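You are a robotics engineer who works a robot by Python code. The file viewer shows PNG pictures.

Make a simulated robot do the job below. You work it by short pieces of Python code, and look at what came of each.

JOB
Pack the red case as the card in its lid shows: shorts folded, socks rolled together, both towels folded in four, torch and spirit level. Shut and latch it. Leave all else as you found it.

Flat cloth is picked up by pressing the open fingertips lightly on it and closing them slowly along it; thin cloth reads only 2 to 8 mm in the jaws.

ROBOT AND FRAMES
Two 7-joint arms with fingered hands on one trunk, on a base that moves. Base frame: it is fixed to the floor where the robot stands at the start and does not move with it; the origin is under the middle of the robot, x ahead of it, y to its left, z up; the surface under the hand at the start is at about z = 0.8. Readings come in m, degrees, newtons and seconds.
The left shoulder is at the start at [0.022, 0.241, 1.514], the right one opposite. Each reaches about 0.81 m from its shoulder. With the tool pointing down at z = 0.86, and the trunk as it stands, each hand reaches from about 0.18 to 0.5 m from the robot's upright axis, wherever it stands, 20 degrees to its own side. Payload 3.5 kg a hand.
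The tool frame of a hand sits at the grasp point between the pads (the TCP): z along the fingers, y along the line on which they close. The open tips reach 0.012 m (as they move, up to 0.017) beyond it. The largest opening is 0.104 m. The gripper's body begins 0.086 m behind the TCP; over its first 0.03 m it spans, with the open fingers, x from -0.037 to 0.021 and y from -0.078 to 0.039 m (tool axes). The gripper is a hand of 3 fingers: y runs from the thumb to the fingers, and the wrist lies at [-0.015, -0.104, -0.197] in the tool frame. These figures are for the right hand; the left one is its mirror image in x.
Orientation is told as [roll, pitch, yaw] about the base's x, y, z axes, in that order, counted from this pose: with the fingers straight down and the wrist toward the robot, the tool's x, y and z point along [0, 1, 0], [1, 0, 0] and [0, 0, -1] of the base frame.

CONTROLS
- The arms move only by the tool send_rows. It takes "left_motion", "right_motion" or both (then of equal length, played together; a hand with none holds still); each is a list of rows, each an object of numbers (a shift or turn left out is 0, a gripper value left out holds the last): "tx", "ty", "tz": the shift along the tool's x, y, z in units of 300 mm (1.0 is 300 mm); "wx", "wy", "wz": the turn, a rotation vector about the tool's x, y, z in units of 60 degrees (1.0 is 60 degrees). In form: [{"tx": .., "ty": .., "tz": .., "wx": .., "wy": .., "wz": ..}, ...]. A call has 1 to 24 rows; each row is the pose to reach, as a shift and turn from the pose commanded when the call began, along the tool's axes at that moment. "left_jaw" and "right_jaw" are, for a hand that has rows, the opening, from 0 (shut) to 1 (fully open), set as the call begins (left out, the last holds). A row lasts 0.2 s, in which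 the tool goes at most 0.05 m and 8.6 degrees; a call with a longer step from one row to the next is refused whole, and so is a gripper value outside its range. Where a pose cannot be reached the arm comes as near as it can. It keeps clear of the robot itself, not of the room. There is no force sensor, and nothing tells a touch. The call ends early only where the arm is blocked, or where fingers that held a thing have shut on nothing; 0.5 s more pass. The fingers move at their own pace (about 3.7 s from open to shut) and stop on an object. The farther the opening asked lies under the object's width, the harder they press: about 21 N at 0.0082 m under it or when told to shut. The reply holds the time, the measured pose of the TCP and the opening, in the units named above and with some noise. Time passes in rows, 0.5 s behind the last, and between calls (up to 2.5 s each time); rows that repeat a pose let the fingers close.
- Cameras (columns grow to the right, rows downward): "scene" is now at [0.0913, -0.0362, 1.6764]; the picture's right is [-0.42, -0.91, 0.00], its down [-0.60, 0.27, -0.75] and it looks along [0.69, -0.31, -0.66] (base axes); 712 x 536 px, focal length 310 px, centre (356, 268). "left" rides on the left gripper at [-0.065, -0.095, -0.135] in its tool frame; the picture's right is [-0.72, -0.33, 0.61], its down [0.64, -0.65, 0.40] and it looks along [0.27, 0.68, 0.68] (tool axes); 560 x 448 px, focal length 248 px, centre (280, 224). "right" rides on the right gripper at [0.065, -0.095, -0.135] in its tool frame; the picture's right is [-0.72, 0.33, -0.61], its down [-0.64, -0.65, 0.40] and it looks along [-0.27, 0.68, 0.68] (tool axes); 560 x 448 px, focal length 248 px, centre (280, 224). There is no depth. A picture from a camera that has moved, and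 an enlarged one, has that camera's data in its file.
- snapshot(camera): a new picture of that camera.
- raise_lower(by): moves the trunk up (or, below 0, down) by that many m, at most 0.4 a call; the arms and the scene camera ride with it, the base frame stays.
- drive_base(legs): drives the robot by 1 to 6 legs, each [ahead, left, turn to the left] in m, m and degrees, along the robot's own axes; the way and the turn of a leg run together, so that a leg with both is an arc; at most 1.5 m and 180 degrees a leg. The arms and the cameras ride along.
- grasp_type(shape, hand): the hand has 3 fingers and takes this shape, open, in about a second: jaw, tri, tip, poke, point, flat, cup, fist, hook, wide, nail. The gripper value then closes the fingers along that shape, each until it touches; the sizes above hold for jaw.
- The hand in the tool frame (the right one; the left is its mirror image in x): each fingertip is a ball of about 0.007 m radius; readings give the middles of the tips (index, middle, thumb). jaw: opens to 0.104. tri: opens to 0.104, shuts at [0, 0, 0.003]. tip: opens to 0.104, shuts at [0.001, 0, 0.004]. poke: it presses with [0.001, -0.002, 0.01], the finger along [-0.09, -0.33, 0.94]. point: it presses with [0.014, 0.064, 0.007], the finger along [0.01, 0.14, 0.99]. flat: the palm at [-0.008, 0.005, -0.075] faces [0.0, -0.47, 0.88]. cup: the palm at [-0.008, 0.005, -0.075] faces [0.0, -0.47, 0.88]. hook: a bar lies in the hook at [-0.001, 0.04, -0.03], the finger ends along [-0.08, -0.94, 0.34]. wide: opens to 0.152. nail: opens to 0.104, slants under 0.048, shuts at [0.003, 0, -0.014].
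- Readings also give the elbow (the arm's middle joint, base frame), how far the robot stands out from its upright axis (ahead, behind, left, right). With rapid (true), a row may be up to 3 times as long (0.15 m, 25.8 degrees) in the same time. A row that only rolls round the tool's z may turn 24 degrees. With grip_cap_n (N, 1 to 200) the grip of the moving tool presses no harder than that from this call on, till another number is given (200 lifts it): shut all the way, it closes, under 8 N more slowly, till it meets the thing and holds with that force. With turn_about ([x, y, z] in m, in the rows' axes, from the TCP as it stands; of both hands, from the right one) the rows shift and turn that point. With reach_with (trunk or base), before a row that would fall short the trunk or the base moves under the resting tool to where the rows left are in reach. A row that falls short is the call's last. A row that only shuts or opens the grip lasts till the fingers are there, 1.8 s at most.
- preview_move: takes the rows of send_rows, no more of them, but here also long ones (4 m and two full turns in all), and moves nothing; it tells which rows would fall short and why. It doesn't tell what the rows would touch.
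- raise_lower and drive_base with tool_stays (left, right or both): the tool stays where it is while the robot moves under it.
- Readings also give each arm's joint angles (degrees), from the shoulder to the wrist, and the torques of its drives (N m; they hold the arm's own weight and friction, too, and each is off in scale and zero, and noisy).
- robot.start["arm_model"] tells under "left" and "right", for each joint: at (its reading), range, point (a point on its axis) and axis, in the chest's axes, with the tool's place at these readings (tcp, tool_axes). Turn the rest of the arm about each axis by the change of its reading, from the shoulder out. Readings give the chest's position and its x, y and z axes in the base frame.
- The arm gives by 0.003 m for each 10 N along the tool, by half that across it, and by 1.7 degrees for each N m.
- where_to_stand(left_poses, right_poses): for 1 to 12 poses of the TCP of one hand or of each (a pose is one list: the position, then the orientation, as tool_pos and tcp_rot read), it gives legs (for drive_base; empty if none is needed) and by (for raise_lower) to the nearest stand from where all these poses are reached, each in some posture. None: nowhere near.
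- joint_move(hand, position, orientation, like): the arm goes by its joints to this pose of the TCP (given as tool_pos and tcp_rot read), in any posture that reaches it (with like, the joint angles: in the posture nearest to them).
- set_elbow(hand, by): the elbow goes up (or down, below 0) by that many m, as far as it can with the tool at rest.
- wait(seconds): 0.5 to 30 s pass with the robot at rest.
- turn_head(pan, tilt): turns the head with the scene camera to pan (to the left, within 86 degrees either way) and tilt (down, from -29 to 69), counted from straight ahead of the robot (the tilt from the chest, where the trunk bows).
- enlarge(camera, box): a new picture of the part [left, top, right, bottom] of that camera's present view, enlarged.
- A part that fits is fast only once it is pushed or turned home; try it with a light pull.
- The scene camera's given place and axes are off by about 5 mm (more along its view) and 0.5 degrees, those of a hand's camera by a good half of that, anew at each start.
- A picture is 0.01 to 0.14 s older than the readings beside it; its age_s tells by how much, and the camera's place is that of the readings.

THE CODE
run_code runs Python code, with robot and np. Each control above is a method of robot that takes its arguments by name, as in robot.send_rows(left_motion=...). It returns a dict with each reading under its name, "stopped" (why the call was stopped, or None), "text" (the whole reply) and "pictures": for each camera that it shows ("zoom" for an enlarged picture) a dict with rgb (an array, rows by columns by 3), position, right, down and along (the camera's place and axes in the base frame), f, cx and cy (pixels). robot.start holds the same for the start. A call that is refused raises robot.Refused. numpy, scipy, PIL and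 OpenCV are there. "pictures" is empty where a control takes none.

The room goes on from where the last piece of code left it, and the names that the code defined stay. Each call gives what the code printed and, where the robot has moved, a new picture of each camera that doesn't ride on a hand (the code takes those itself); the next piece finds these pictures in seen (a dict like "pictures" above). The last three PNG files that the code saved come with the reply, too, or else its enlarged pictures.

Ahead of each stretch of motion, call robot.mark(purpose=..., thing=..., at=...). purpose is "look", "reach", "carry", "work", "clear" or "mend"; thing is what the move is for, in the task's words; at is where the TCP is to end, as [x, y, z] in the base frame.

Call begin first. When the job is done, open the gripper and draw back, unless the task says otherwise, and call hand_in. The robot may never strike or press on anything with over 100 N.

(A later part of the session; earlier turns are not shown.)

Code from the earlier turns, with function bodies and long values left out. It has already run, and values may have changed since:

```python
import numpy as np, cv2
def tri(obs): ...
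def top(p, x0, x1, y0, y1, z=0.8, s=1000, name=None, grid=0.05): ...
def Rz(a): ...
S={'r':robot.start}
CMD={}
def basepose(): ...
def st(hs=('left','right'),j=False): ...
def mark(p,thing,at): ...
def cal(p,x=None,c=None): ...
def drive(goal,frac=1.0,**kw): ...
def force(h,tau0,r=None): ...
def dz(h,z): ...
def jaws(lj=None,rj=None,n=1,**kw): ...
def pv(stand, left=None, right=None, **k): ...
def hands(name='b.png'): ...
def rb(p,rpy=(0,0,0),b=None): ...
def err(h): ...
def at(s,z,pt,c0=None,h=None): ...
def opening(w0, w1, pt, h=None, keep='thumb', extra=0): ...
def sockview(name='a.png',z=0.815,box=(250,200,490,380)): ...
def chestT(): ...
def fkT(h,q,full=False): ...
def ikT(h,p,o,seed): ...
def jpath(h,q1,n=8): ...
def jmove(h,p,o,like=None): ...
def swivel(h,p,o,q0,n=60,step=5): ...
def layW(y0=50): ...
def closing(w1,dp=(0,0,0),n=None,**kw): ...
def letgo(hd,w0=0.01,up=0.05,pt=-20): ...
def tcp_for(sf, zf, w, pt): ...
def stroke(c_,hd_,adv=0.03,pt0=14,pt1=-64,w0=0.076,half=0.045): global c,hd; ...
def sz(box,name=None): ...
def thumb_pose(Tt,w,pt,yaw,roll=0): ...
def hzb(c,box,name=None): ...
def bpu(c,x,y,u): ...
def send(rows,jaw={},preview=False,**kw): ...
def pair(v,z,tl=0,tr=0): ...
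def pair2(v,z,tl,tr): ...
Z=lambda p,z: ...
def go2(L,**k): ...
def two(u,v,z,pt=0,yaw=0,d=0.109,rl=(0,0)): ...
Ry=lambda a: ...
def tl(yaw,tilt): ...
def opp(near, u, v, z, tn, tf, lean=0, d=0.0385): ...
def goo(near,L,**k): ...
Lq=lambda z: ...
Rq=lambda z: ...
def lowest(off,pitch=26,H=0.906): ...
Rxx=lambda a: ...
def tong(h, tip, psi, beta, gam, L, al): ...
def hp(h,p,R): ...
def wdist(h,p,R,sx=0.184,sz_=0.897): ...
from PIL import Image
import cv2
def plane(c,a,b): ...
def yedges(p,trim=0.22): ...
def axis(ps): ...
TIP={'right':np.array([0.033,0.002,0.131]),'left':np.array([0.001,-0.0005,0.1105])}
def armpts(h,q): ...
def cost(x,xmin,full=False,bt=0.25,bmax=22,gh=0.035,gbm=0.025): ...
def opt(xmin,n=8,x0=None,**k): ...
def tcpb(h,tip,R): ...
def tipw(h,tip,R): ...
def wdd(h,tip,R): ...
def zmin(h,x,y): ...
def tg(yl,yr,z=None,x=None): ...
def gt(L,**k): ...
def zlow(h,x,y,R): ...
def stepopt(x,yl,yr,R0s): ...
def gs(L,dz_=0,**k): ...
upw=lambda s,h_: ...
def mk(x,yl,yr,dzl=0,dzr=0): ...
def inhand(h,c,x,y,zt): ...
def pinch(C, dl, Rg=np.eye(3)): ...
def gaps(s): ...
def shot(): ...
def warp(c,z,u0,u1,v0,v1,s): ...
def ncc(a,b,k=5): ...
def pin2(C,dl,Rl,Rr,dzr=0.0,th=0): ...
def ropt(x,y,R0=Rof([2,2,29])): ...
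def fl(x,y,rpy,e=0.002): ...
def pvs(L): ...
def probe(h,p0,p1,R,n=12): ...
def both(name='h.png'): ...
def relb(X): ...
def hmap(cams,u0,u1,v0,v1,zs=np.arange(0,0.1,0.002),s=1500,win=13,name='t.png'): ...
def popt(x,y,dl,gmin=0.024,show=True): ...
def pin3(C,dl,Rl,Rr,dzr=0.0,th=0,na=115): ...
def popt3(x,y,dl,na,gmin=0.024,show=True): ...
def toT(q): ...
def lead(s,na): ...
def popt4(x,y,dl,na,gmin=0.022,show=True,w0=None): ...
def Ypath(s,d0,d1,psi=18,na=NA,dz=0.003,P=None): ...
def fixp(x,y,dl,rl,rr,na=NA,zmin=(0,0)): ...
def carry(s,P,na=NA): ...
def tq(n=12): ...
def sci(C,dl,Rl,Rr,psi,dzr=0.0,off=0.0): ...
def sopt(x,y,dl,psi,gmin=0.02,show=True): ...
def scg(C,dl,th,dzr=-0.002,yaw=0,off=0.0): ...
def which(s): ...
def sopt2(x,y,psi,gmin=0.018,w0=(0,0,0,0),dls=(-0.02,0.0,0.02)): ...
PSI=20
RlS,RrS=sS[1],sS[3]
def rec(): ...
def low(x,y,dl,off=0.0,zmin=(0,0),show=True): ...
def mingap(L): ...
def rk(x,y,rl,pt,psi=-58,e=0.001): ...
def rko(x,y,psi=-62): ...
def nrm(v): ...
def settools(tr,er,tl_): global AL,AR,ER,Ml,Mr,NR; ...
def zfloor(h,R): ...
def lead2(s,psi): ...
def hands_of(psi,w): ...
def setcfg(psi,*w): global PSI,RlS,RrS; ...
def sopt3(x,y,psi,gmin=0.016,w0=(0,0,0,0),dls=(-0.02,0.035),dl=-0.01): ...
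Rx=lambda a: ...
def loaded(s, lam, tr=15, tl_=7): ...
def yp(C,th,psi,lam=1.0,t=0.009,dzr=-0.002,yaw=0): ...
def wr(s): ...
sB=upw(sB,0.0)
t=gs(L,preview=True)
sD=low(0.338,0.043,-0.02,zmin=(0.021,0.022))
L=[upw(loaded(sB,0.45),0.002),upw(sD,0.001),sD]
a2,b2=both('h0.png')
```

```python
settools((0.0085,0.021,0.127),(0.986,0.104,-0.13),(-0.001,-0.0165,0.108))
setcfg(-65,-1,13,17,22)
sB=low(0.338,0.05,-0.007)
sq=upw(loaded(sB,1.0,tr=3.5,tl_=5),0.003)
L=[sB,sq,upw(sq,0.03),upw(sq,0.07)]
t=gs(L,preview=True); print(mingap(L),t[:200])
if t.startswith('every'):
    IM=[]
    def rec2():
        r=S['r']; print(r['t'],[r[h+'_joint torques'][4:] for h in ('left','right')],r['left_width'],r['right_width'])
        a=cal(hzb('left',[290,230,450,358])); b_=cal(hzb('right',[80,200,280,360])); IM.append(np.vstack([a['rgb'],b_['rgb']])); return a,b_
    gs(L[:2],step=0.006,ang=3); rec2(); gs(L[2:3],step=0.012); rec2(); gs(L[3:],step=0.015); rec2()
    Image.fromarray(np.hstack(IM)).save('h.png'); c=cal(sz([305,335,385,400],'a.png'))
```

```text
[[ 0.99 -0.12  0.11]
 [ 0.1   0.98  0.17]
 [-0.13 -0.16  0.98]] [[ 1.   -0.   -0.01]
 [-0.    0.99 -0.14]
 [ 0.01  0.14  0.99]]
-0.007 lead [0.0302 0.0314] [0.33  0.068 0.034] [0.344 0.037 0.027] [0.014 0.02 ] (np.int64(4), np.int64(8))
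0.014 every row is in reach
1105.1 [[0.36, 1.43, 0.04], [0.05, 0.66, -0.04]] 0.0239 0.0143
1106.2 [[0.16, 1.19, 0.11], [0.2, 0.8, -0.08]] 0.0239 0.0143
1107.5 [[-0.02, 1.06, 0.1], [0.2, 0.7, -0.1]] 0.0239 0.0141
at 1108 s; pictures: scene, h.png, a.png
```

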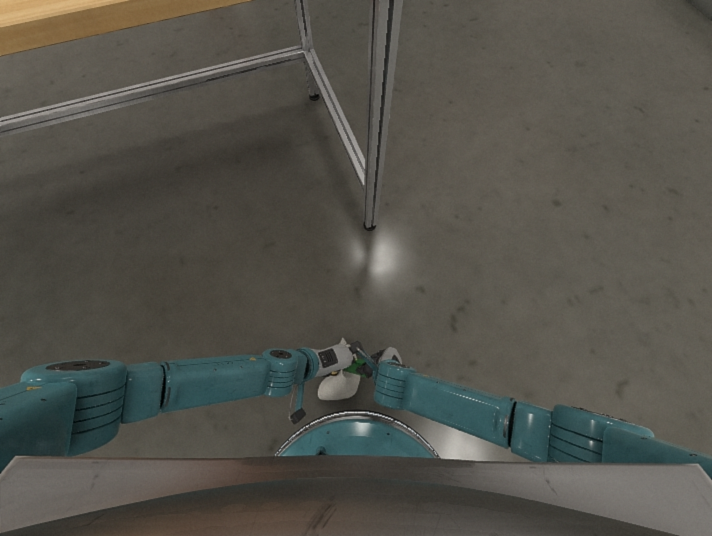

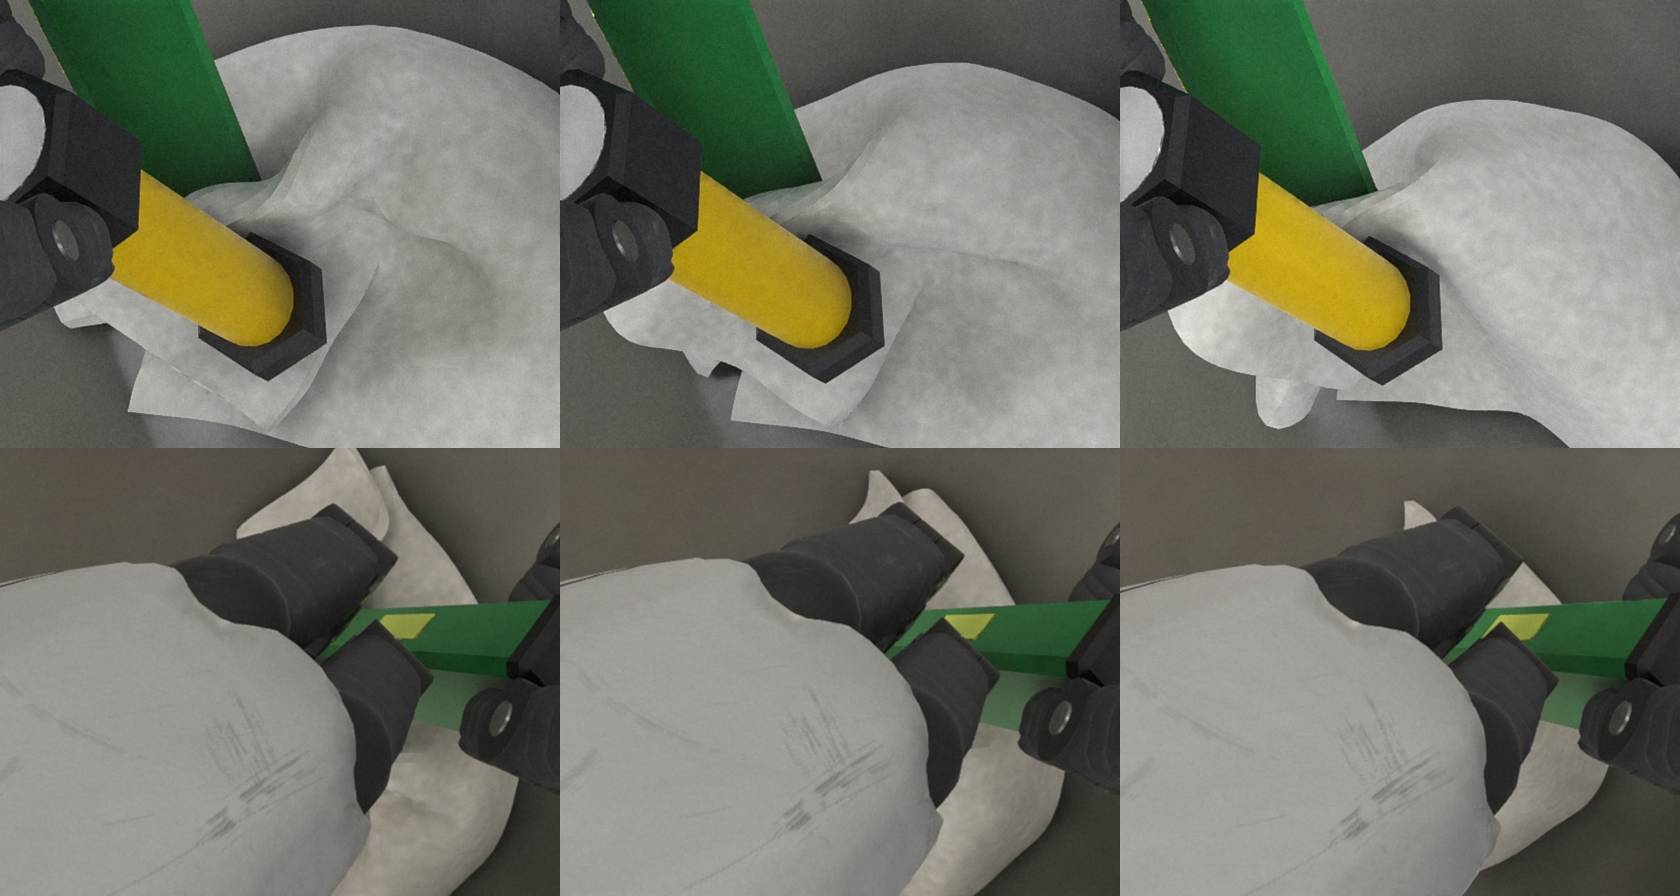

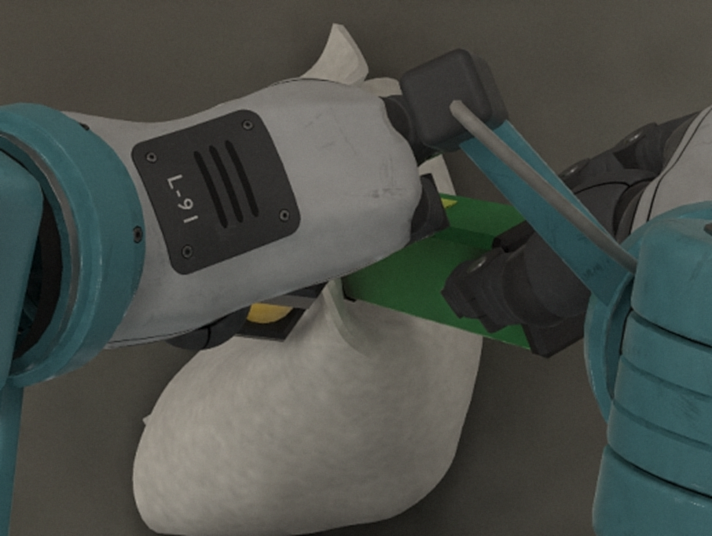

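```python
IM=[]; rec2()
sO=low(0.338,0.05,-0.026)
gs([upw(sq,0.052)],step=0.02); rec2()
gs([upw(sO,0.055),upw(sO,0.025),sO],step=0.02,ang=5); rec2()
Image.fromarray(np.hstack(IM)).save('h.png'); c=cal(sz([305,335,385,400],'a.png'))
```

```text
1107.5 [[-0.02, 1.06, 0.1], [0.2, 0.7, -0.1]] 0.0239 0.0141
-0.026 lead [0.0276 0.0293] [0.326 0.076 0.031] [0.348 0.029 0.025] [0.017 0.018] (np.int64(2), np.int64(7))
1108.7 [[-0.11, 1.19, 0.03], [0.12, 0.68, -0.02]] 0.0239 0.0141
1110.3 [[0.11, 0.5, 0.01], [-0.1, -0.1, -0.04]] 0.0241 0.0137
at 1110 s; pictures: scene, h.png, a.png
```

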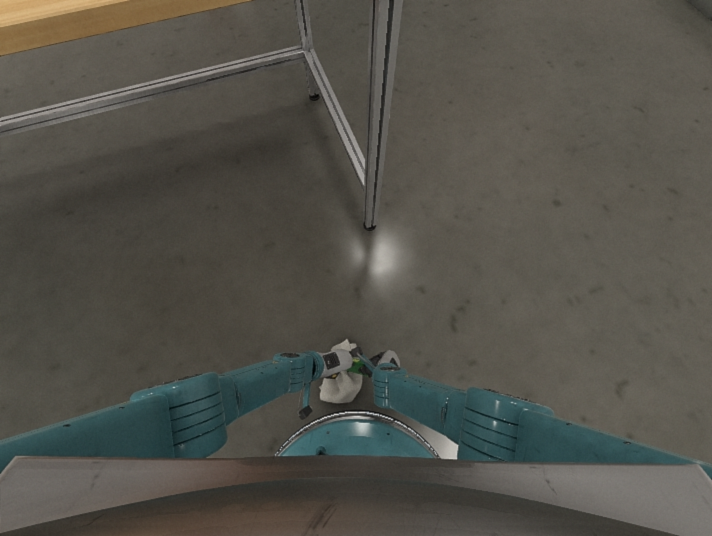

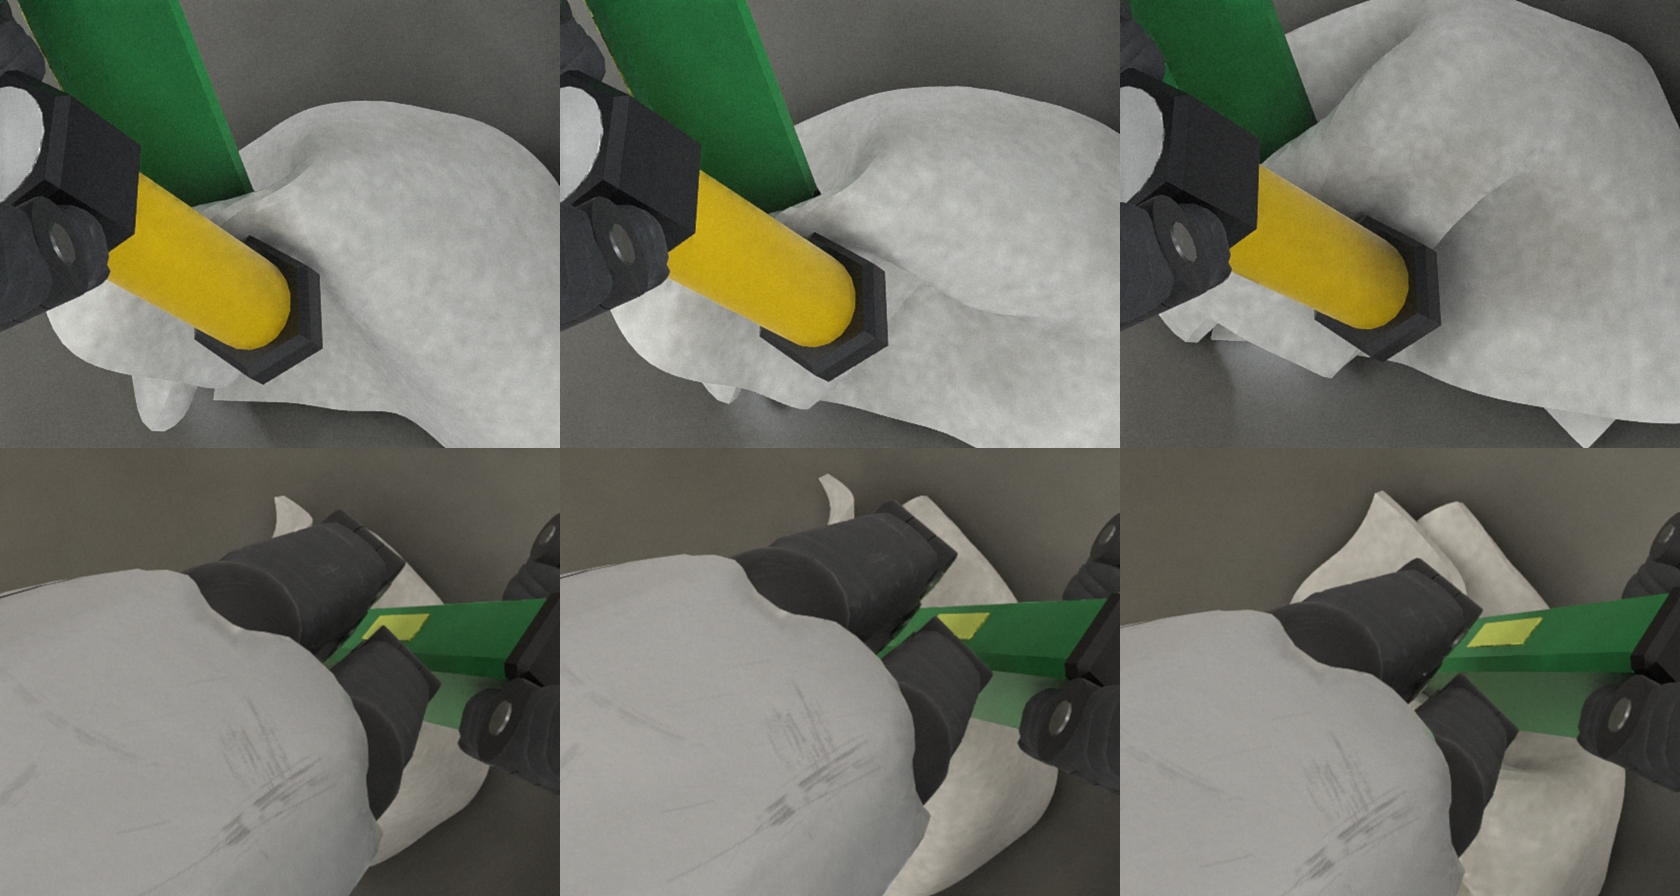

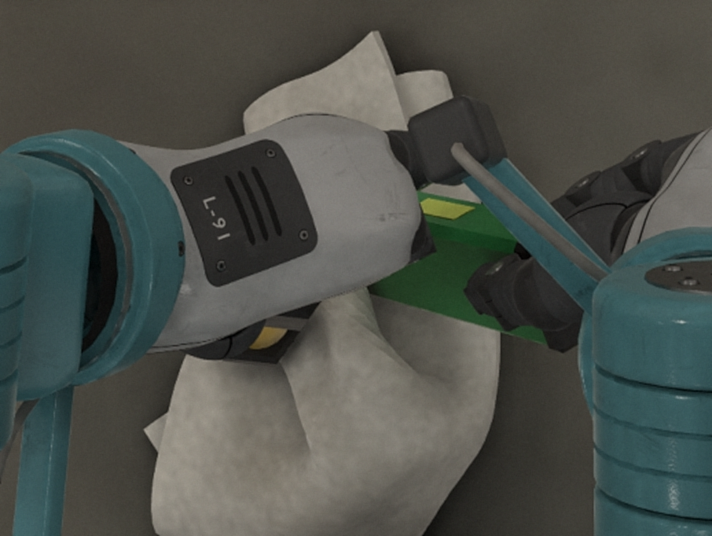

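```python
IM=[]
gs([sB,sq],step=0.006,ang=3); rec2(); gs([upw(sq,0.03)],step=0.012); rec2()
Image.fromarray(np.hstack(IM)).save('h.png'); c=cal(sz([305,335,385,400],'a.png')); A=cal(hzb('left',[320,250,420,330],'b.png'))
```

```text
1111.6 [[0.28, 1.35, 0.1], [0.01, 0.62, -0.01]] 0.0241 0.0143
1112.8 [[0.19, 1.18, 0.11], [0.16, 0.7, -0.05]] 0.0241 0.0141
at 1113 s; pictures: scene, h.png, a.png, b.png
```

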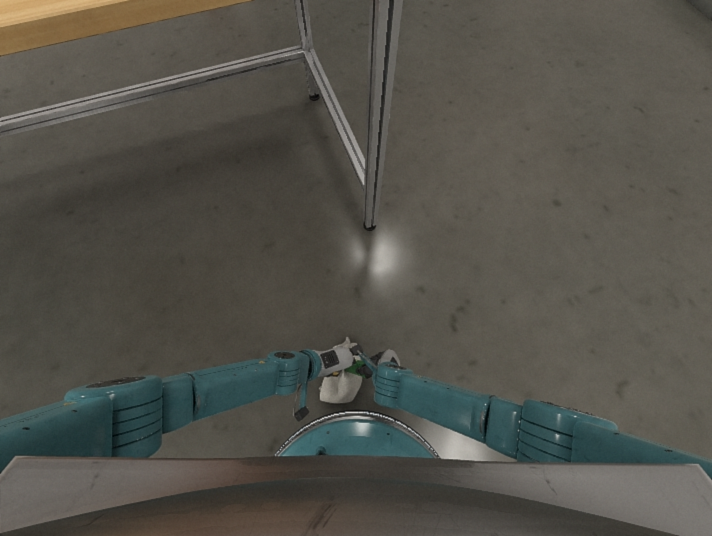

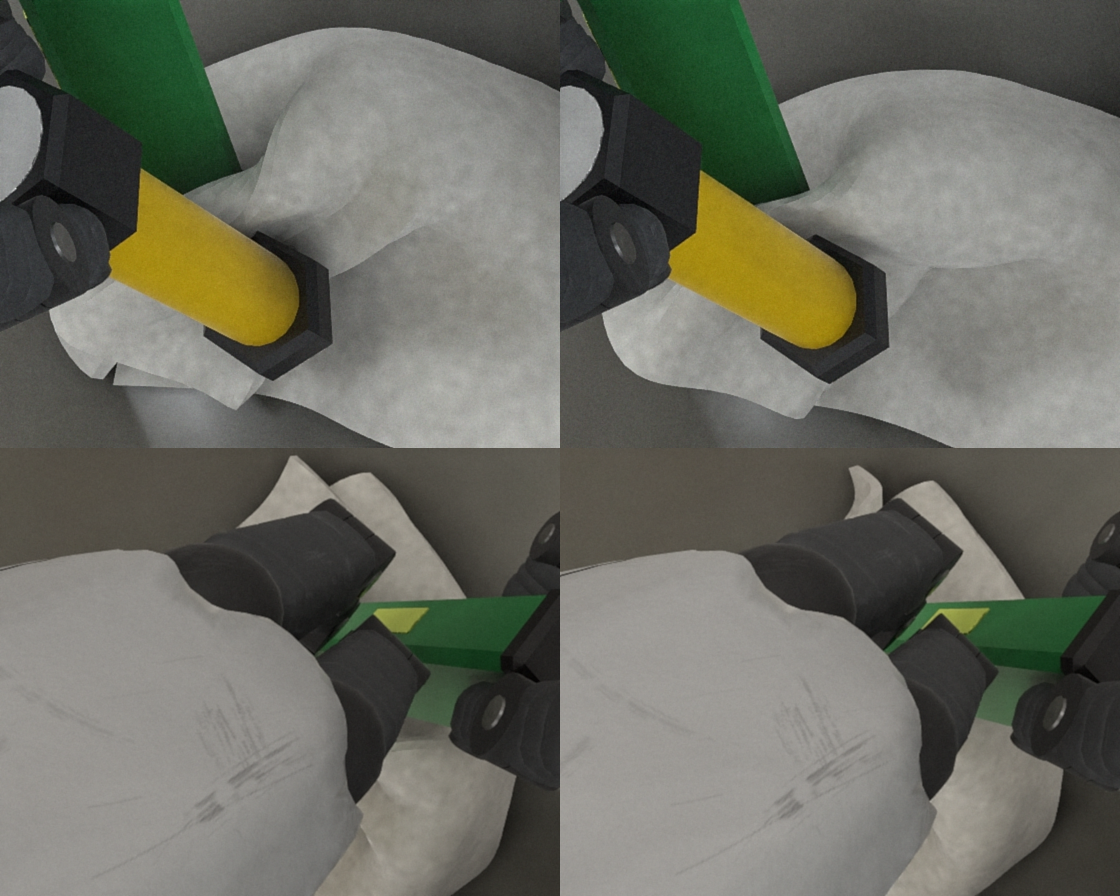

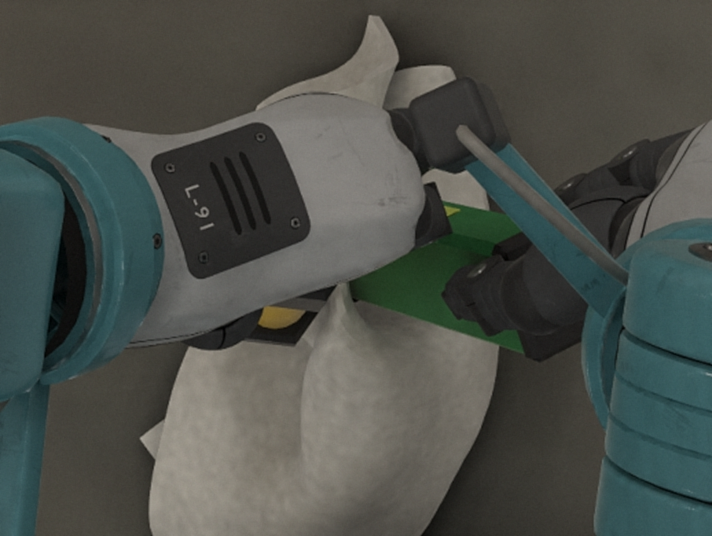

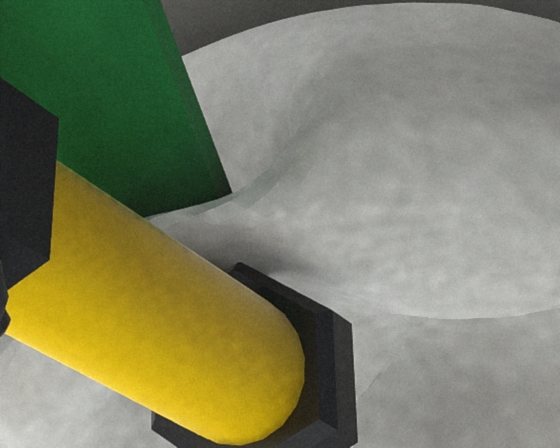

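```python
IM=[]
def rec3():
    r=S['r']; print(r['t'],[r[h+'_joint torques'][4:] for h in ('left','right')],r['left_width'],r['right_width'])
    a=cal(hzb('left',[320,255,420,335])); b_=cal(hzb('left',[280,220,500,396])); IM.append(np.vstack([a['rgb'],b_['rgb']])[::1,::1]); return a,b_
sq2=upw(loaded(sB,1.0,tr=5,tl_=7.5),0.004)
def sh(s,d): return (s[0]+np.array(d),s[1],s[2]+np.array(d),s[3])
gs([upw(sq2,0.04),sh(sq2,(0.005,0,0.09))],step=0.02); rec3()
gs([sh(sq2,(0.02,0,0.22))],step=0.035); rec3()
gs([sh(sq2,(0.02,0,0.22))],hold=4); rec3()
Image.fromarray(np.hstack(IM)).save('h.png'); c=cal(sz([295,325,395,405],'a.png'))
```

```text
1114.6 [[-0.17, 1.16, 0.09], [0.23, 0.76, -0.06]] 0.0254 0.0139
1116.1 [[-0.36, 1.25, 0.08], [0.3, 0.75, -0.07]] 0.0254 0.0139
1117.2 [[-0.41, 1.18, 0.09], [0.26, 0.74, -0.04]] 0.0254 0.0139
at 1117 s; pictures: scene, h.png, a.png
```

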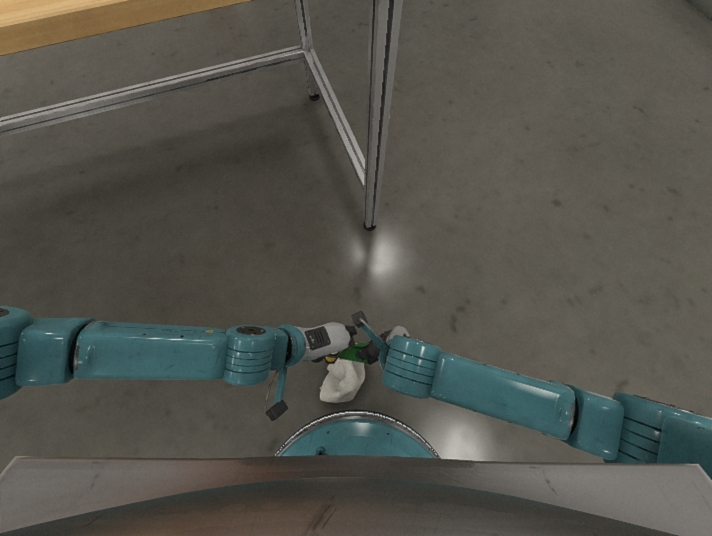

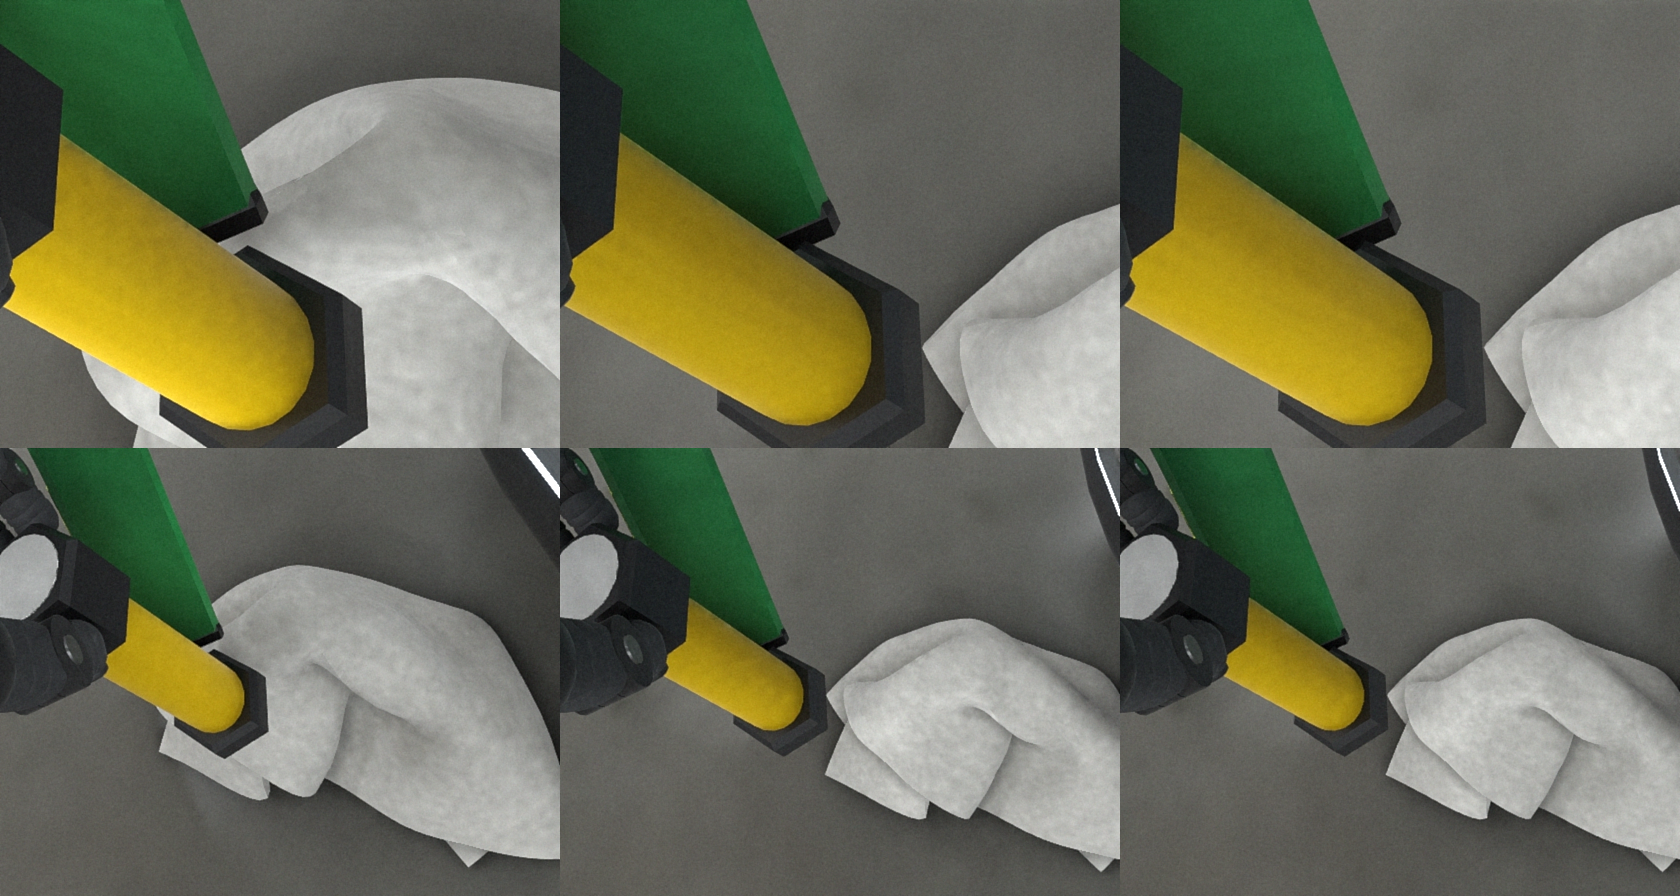

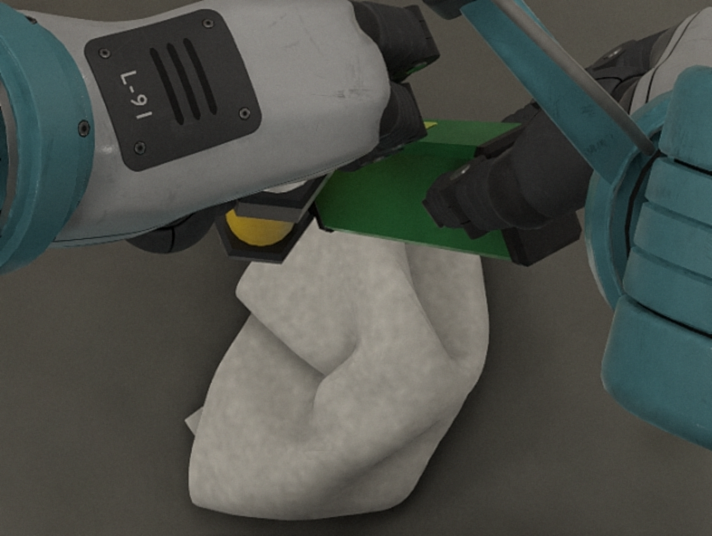

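```python
sP=sh(sB,(0.02,0,0.224)); sP=(sP[0]+[-0.005,0.012,0],sP[1],sP[2]+[0.005,-0.012,0],sP[3])
Rl_,Rr_=hands_of(-50,(-5,10,15,20))
sV=(np.array([0.33,0.19,0.13]),Rl_,np.array([0.37,-0.12,0.12]),Rr_)
L=[sP,sV]; t=gs(L,preview=True); print(mingap(L),t[:200])
mark('look','white towel',tipw('right',sV[2],sV[3])[0])
gs(L,step=0.035); st(('left','right')); print(S['r']['left_fingertips'],S['r']['right_fingertips'])
hands('h0.png'); c=cal(sz([300,330,400,405],'a.png')); a2,b2=both('h.png')
```

```text
0.016 every row is in reach
left T [-0.0264 -0.2325  0.2367] rpy [ -4.4   2.1 -69.2] err mm [ 0.2 -1.3 -0.2] w 0.0252
right T [-0.1207 -0.5705  0.2376] rpy [ 12.   27.8 -60.3] err mm [ 0.6  0.6 -0.5] w 0.0137
t 1119.9 base [ -0.4175  -0.2816 -19.9   ] chest z 0.9092
[[-0.006, 0.0184, 0.0038], [0.0109, 0.0187, 0.0033], [-0.0009, -0.0238, 0.0031]] [[0.0074, 0.0124, 0.0029], [-0.0101, 0.0126, 0.005], [0.0017, -0.0179, 0.0038]]
at 1120 s; pictures: scene, h0.png, a.png, h.png
```

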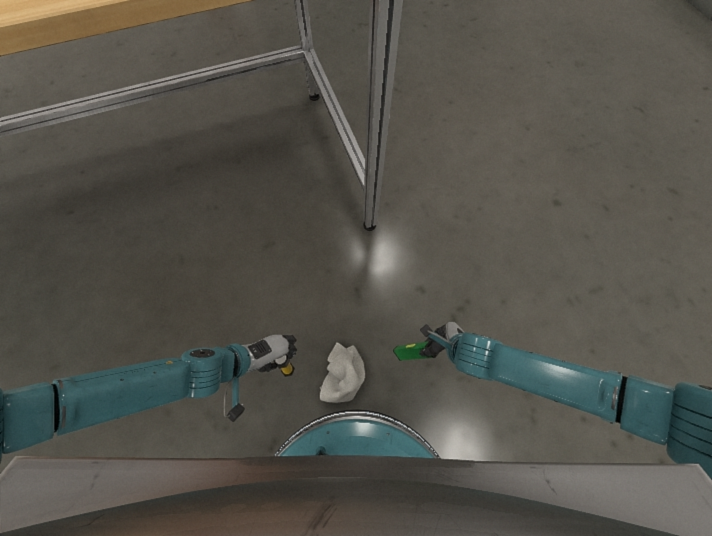

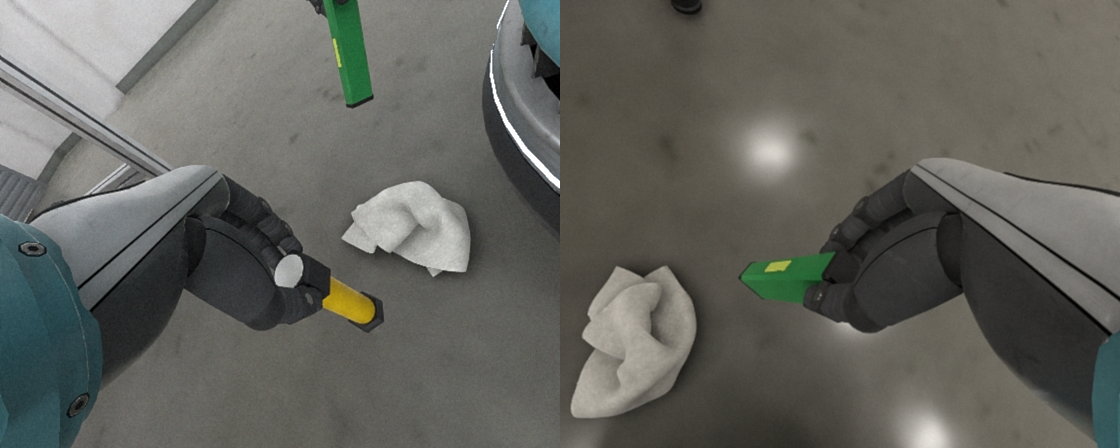

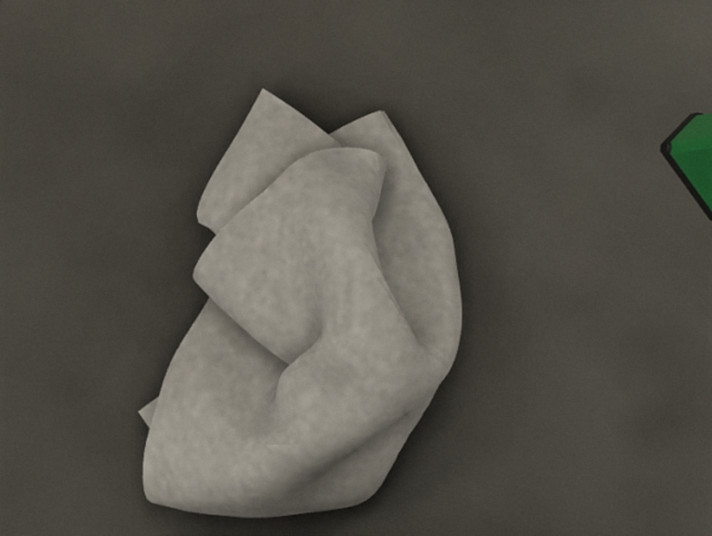

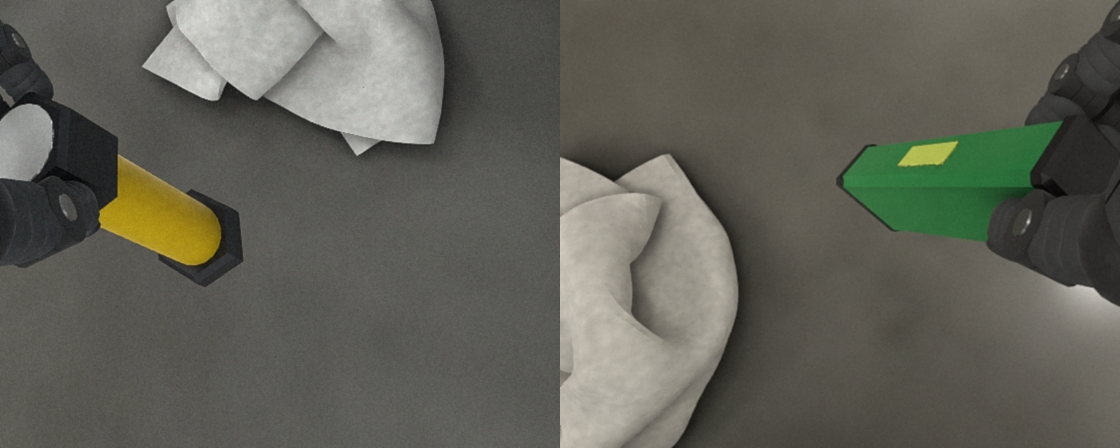

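```python
A=cal(hzb('left',[330,165,480,285])); Bq=cal(hzb('right',[0,255,210,423])); Image.fromarray(np.hstack([A['rgb'],Bq['rgb']])).save('h.png')
H,Q=hmap([c,A,Bq],-0.2,0.03,-0.46,-0.22,win=10)
print('torch',inhand('left',a2,201,238,0.104).round(4),'level',inhand('right',b2,(305+335)/2,(146+230)/2,0.127).round(4))
```

```text
torch [-0.0043 -0.017   0.104 ] level [0.0157 0.0223 0.127 ]
at 1120 s; pictures: h.png, t.png
```

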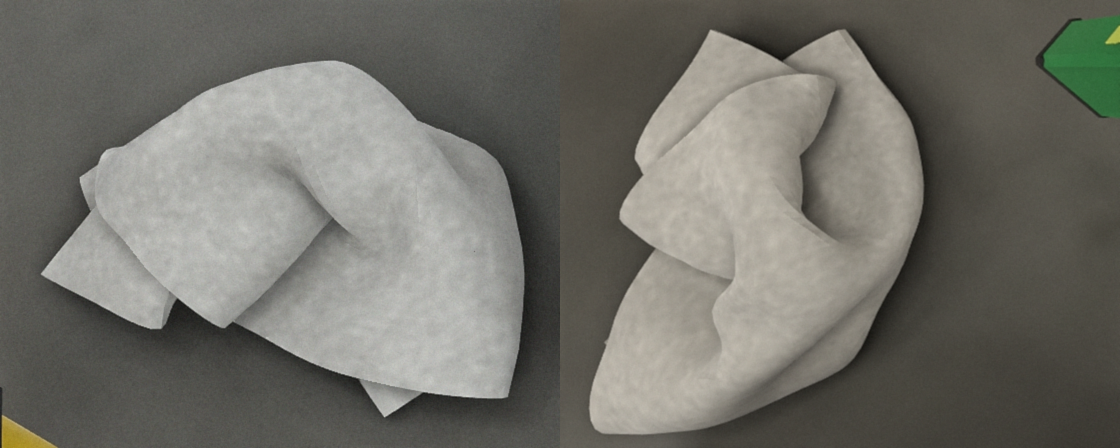

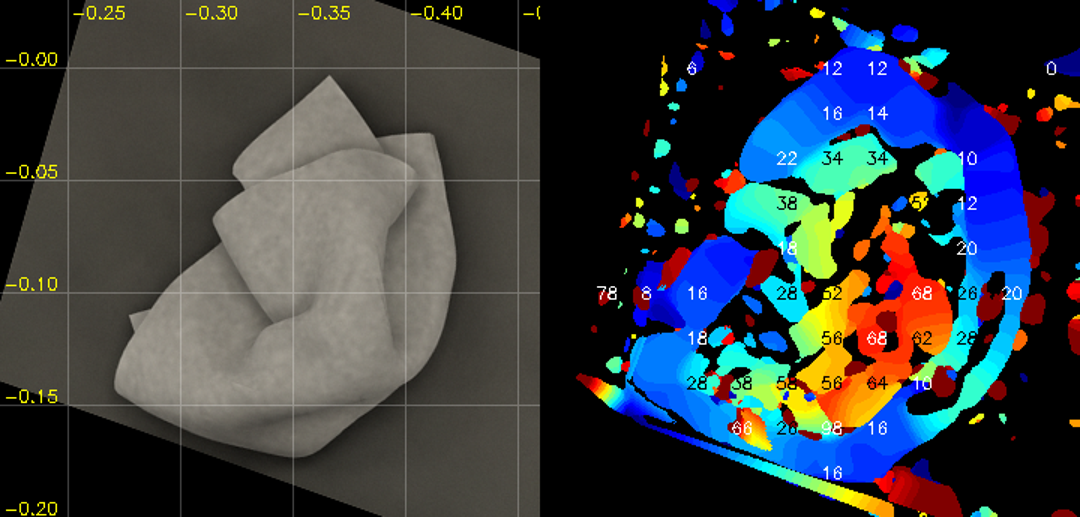

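```python
b=basepose()
for nm,obs in [('flap corner',[(c,193,274),(A,227,327),(Bq,60,217)]),('flap root',[(c,290,363),(A,332,216),(Bq,172,277)]),('fold mouth',[(c,383,155),(Bq,273,81)]),('lower corner',[(c,198,217),(A,163,327),(Bq,76,155)])]:
    X,e=tri(obs); print(nm,X.round(3),relb(X).round(3),e)
settools((0.015,0.022,0.127),(0.98,0.104,-0.17),(-0.004,-0.017,0.108))
for pl in (8,13,18):
    Rl,_=hands_of(-65,(-1,pl,17,22)); print(pl,[(x,y,round(max(zlow('left',x,y,Rl),zfloor('left',Rl)),3)) for x,y in ((0.325,0.15),(0.33,0.125),(0.335,0.10),(0.34,0.07))])
```

```text
flap corner [-0.067 -0.313  0.027] [0.341 0.09  0.027] [array([-1. ,  4.1]), array([-11.6,   1.3]), array([4.7, 4.4])]
flap root [-0.114 -0.341  0.033] [0.306 0.047 0.033] [array([0. , 2.3]), array([-11.5,   3. ]), array([3.2, 6. ])]
fold mouth [-0.049 -0.406  0.025] [0.389 0.009 0.025] [array([1.7, 6. ]), array([-2.4, -4.9])]
lower corner [-0.044 -0.323  0.019] [0.365 0.089 0.019] [array([0.7, 1.6]), array([-8.2,  2. ]), array([3.1, 4.6])]
[[ 0.98 -0.13  0.15]
 [ 0.1   0.98  0.18]
 [-0.17 -0.16  0.97]] [[ 1.   -0.01 -0.04]
 [-0.    0.99 -0.14]
 [ 0.04  0.14  0.99]]
8 [(0.325, 0.15, np.float64(0.024)), (0.33, 0.125, np.float64(0.026)), (0.335, 0.1, np.float64(0.029)), (0.34, 0.07, np.float64(0.034))]
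13 [(0.325, 0.15, np.float64(0.021)), (0.33, 0.125, np.float64(0.024)), (0.335, 0.1, np.float64(0.028)), (0.34, 0.07, np.float64(0.035))]
18 [(0.325, 0.15, np.float64(0.022)), (0.33, 0.125, np.float64(0.026)), (0.335, 0.1, np.float64(0.031)), (0.34, 0.07, np.float64(0.039))]
at 1120 s; pictures: none, as the robot has not moved
```

```python
s,w=sopt3(0.341,0.05,-68,w0=(-1,12,17,22),dls=(-0.03,-0.009)); setcfg(-68,*w)
def low2(x,y,dL,dR,zmin=(0,0),show=True):
    # torch dL and level dR back from the meeting plane
    n_=np.array([np.cos(np.radians(PSI)),np.sin(np.radians(PSI)),0]); C=np.array([x,y,0.]); a=C-n_*(0.016+dL); r_=C+n_*(0.0105+dR)
    a[2]=max(zlow('left',a[0],a[1],RlS),zfloor('left',RlS),zmin[0]); r_[2]=max(zlow('right',r_[0],r_[1],RrS),zfloor('right',RrS),zmin[1]); s=(a,RlS,r_,RrS)
    if show: print(dL,dR,'lead',np.round(lead2(s,PSI),4),a.round(3),r_.round(3),np.round(gaps(s),3))
    return s
X0,Y0=0.341,0.05
BT=[low2(X0,Y0,dL,dR,zmin=(0.022,0.023)) for dL,dR in ((0.058,0.045),(0.05,0.015),(0.03,0.006),(0.012,0.005),(0.004,0.004))]
print(gs([upw(BT[0],0.06)]+BT,preview=True)[:300])
mark('mend','white towel',(-0.10,-0.47,0.21))
g=np.array([-0.085,-0.367,0])-Rz(-20)@np.array([X0,Y0,0]); print(g)
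drive((g[0],g[1],-20.0)); gs([upw(BT[0],0.06)]); b=basepose()
im=top(c,-0.19,0.01,-0.46,-0.24,z=0.04,s=3000)
for s in BT:
    for q,col in ((s[0],(255,200,0)),(s[2],(0,255,0))):
        w_=toT(q); cv2.circle(im,(int((-0.24-w_[1])*3000),int((0.01-w_[0])*3000)),5,col,-1)
Image.fromarray(im).save('t.png'); A,Bq=both(); c1=cal(sz([300,330,400,405],'a.png'))
```

```text
-68 (0.341, 0.05) lead 0.0306 0.0305 [0.333 0.069 0.034] [0.347 0.036 0.026] [-1. 13. 18. 23.] 0.017 0.022 (np.int64(4), np.int64(8))
0.058 0.045 lead [0.0184 0.0271] [0.313 0.119 0.022] [ 0.362 -0.001  0.023] [0.073 0.018]
0.05 0.015 lead [0.0199 0.0282] [0.316 0.111 0.024] [0.351 0.026 0.024] [0.042 0.018]
0.03 0.006 lead [0.0242 0.0303] [0.324 0.093 0.028] [0.347 0.035 0.026] [0.024 0.018]
0.012 0.005 lead [0.0287 0.0305] [0.331 0.076 0.032] [0.347 0.036 0.026] [0.02  0.021]
0.004 0.004 lead [0.0309 0.0307] [0.334 0.069 0.035] [0.346 0.037 0.027] [0.016 0.023]
every row is in reach
[-0.4225 -0.2974  0.    ]
left T [-0.0324 -0.2495  0.2368] rpy [ -4.4   2.1 -69.3] err mm [0. 0. 0.] w 0.0256
right T [-0.1273 -0.5877  0.2375] rpy [ 12.   27.8 -60.4] err mm [0. 0. 0.] w 0.0137
t 1120.6 base [ -0.4214  -0.2943 -20.1   ] chest z 0.9092
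at 1123 s; pictures: scene, t.png, h.png, a.png
```

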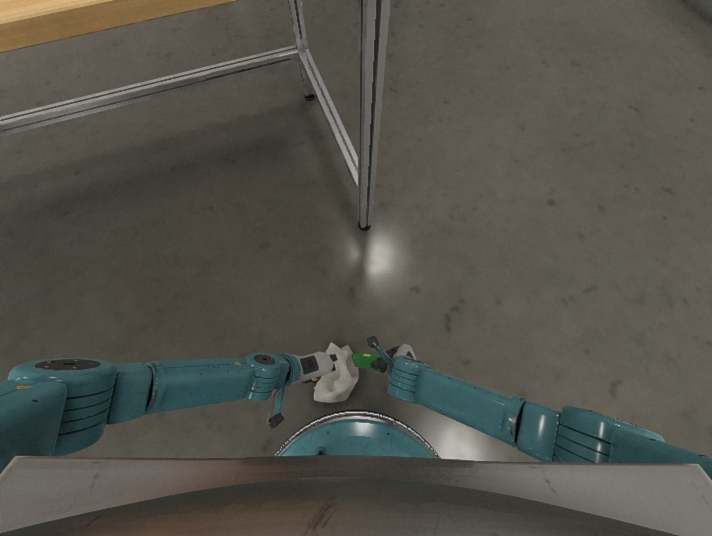

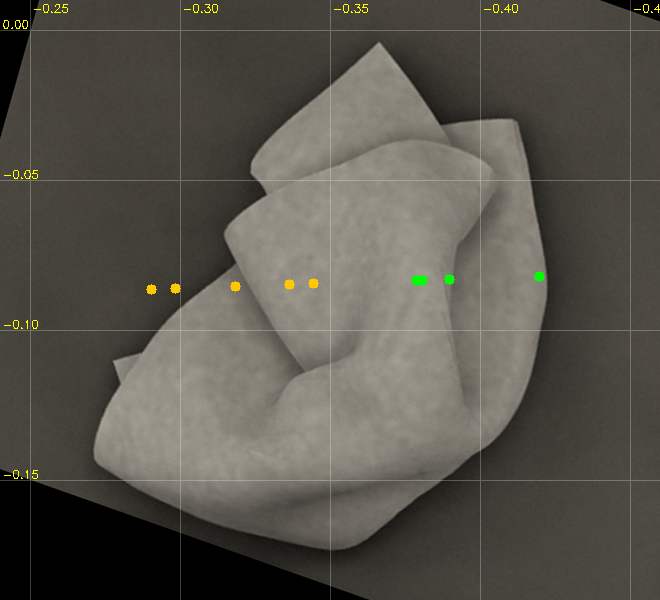

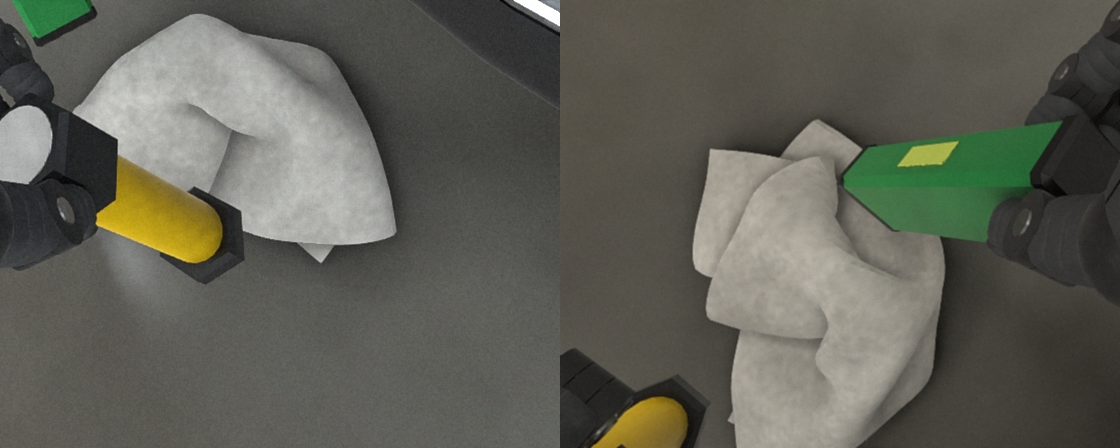

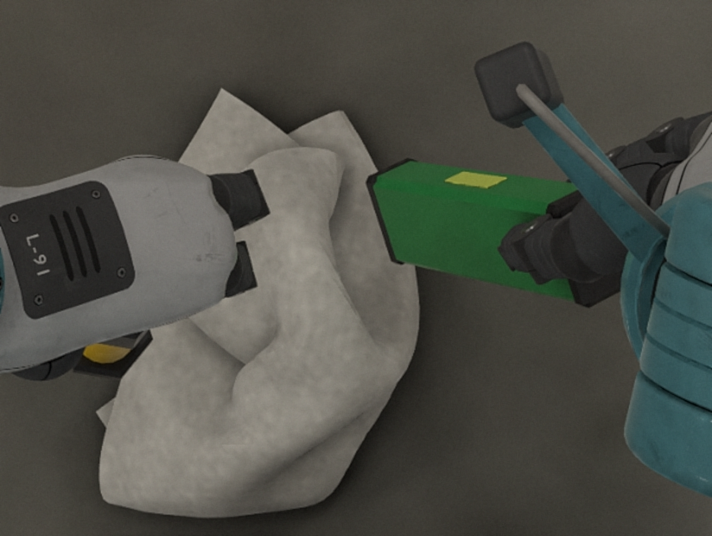

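```python
IM=[]
def rec4():
    r=S['r']; print(r['t'],[r[h+'_joint torques'][4:] for h in ('left','right')],r['left_width'],r['right_width'])
    a=cal(hzb('left',[280,220,450,356])); b_=cal(hzb('right',[90,220,260,356])); IM.append(np.vstack([a['rgb'],b_['rgb']])); return a,b_
mark('mend','white towel',tipw('right',BT[-1][2],BT[-1][3])[0])
gs(BT[:1],step=0.02); gs(BT[1:3],step=0.008); rec4(); gs(BT[3:4],step=0.007); rec4()
Image.fromarray(np.hstack(IM)).save('h.png'); c1=cal(sz([305,335,385,400],'a.png'))
```

```text
1126.0 [[0.15, 0.6, 0.0], [-0.02, 0.08, -0.01]] 0.025 0.013
1127.7 [[0.07, 0.59, -0.02], [-0.02, 0.12, -0.02]] 0.0248 0.013
at 1128 s; pictures: scene, h.png, a.png
```

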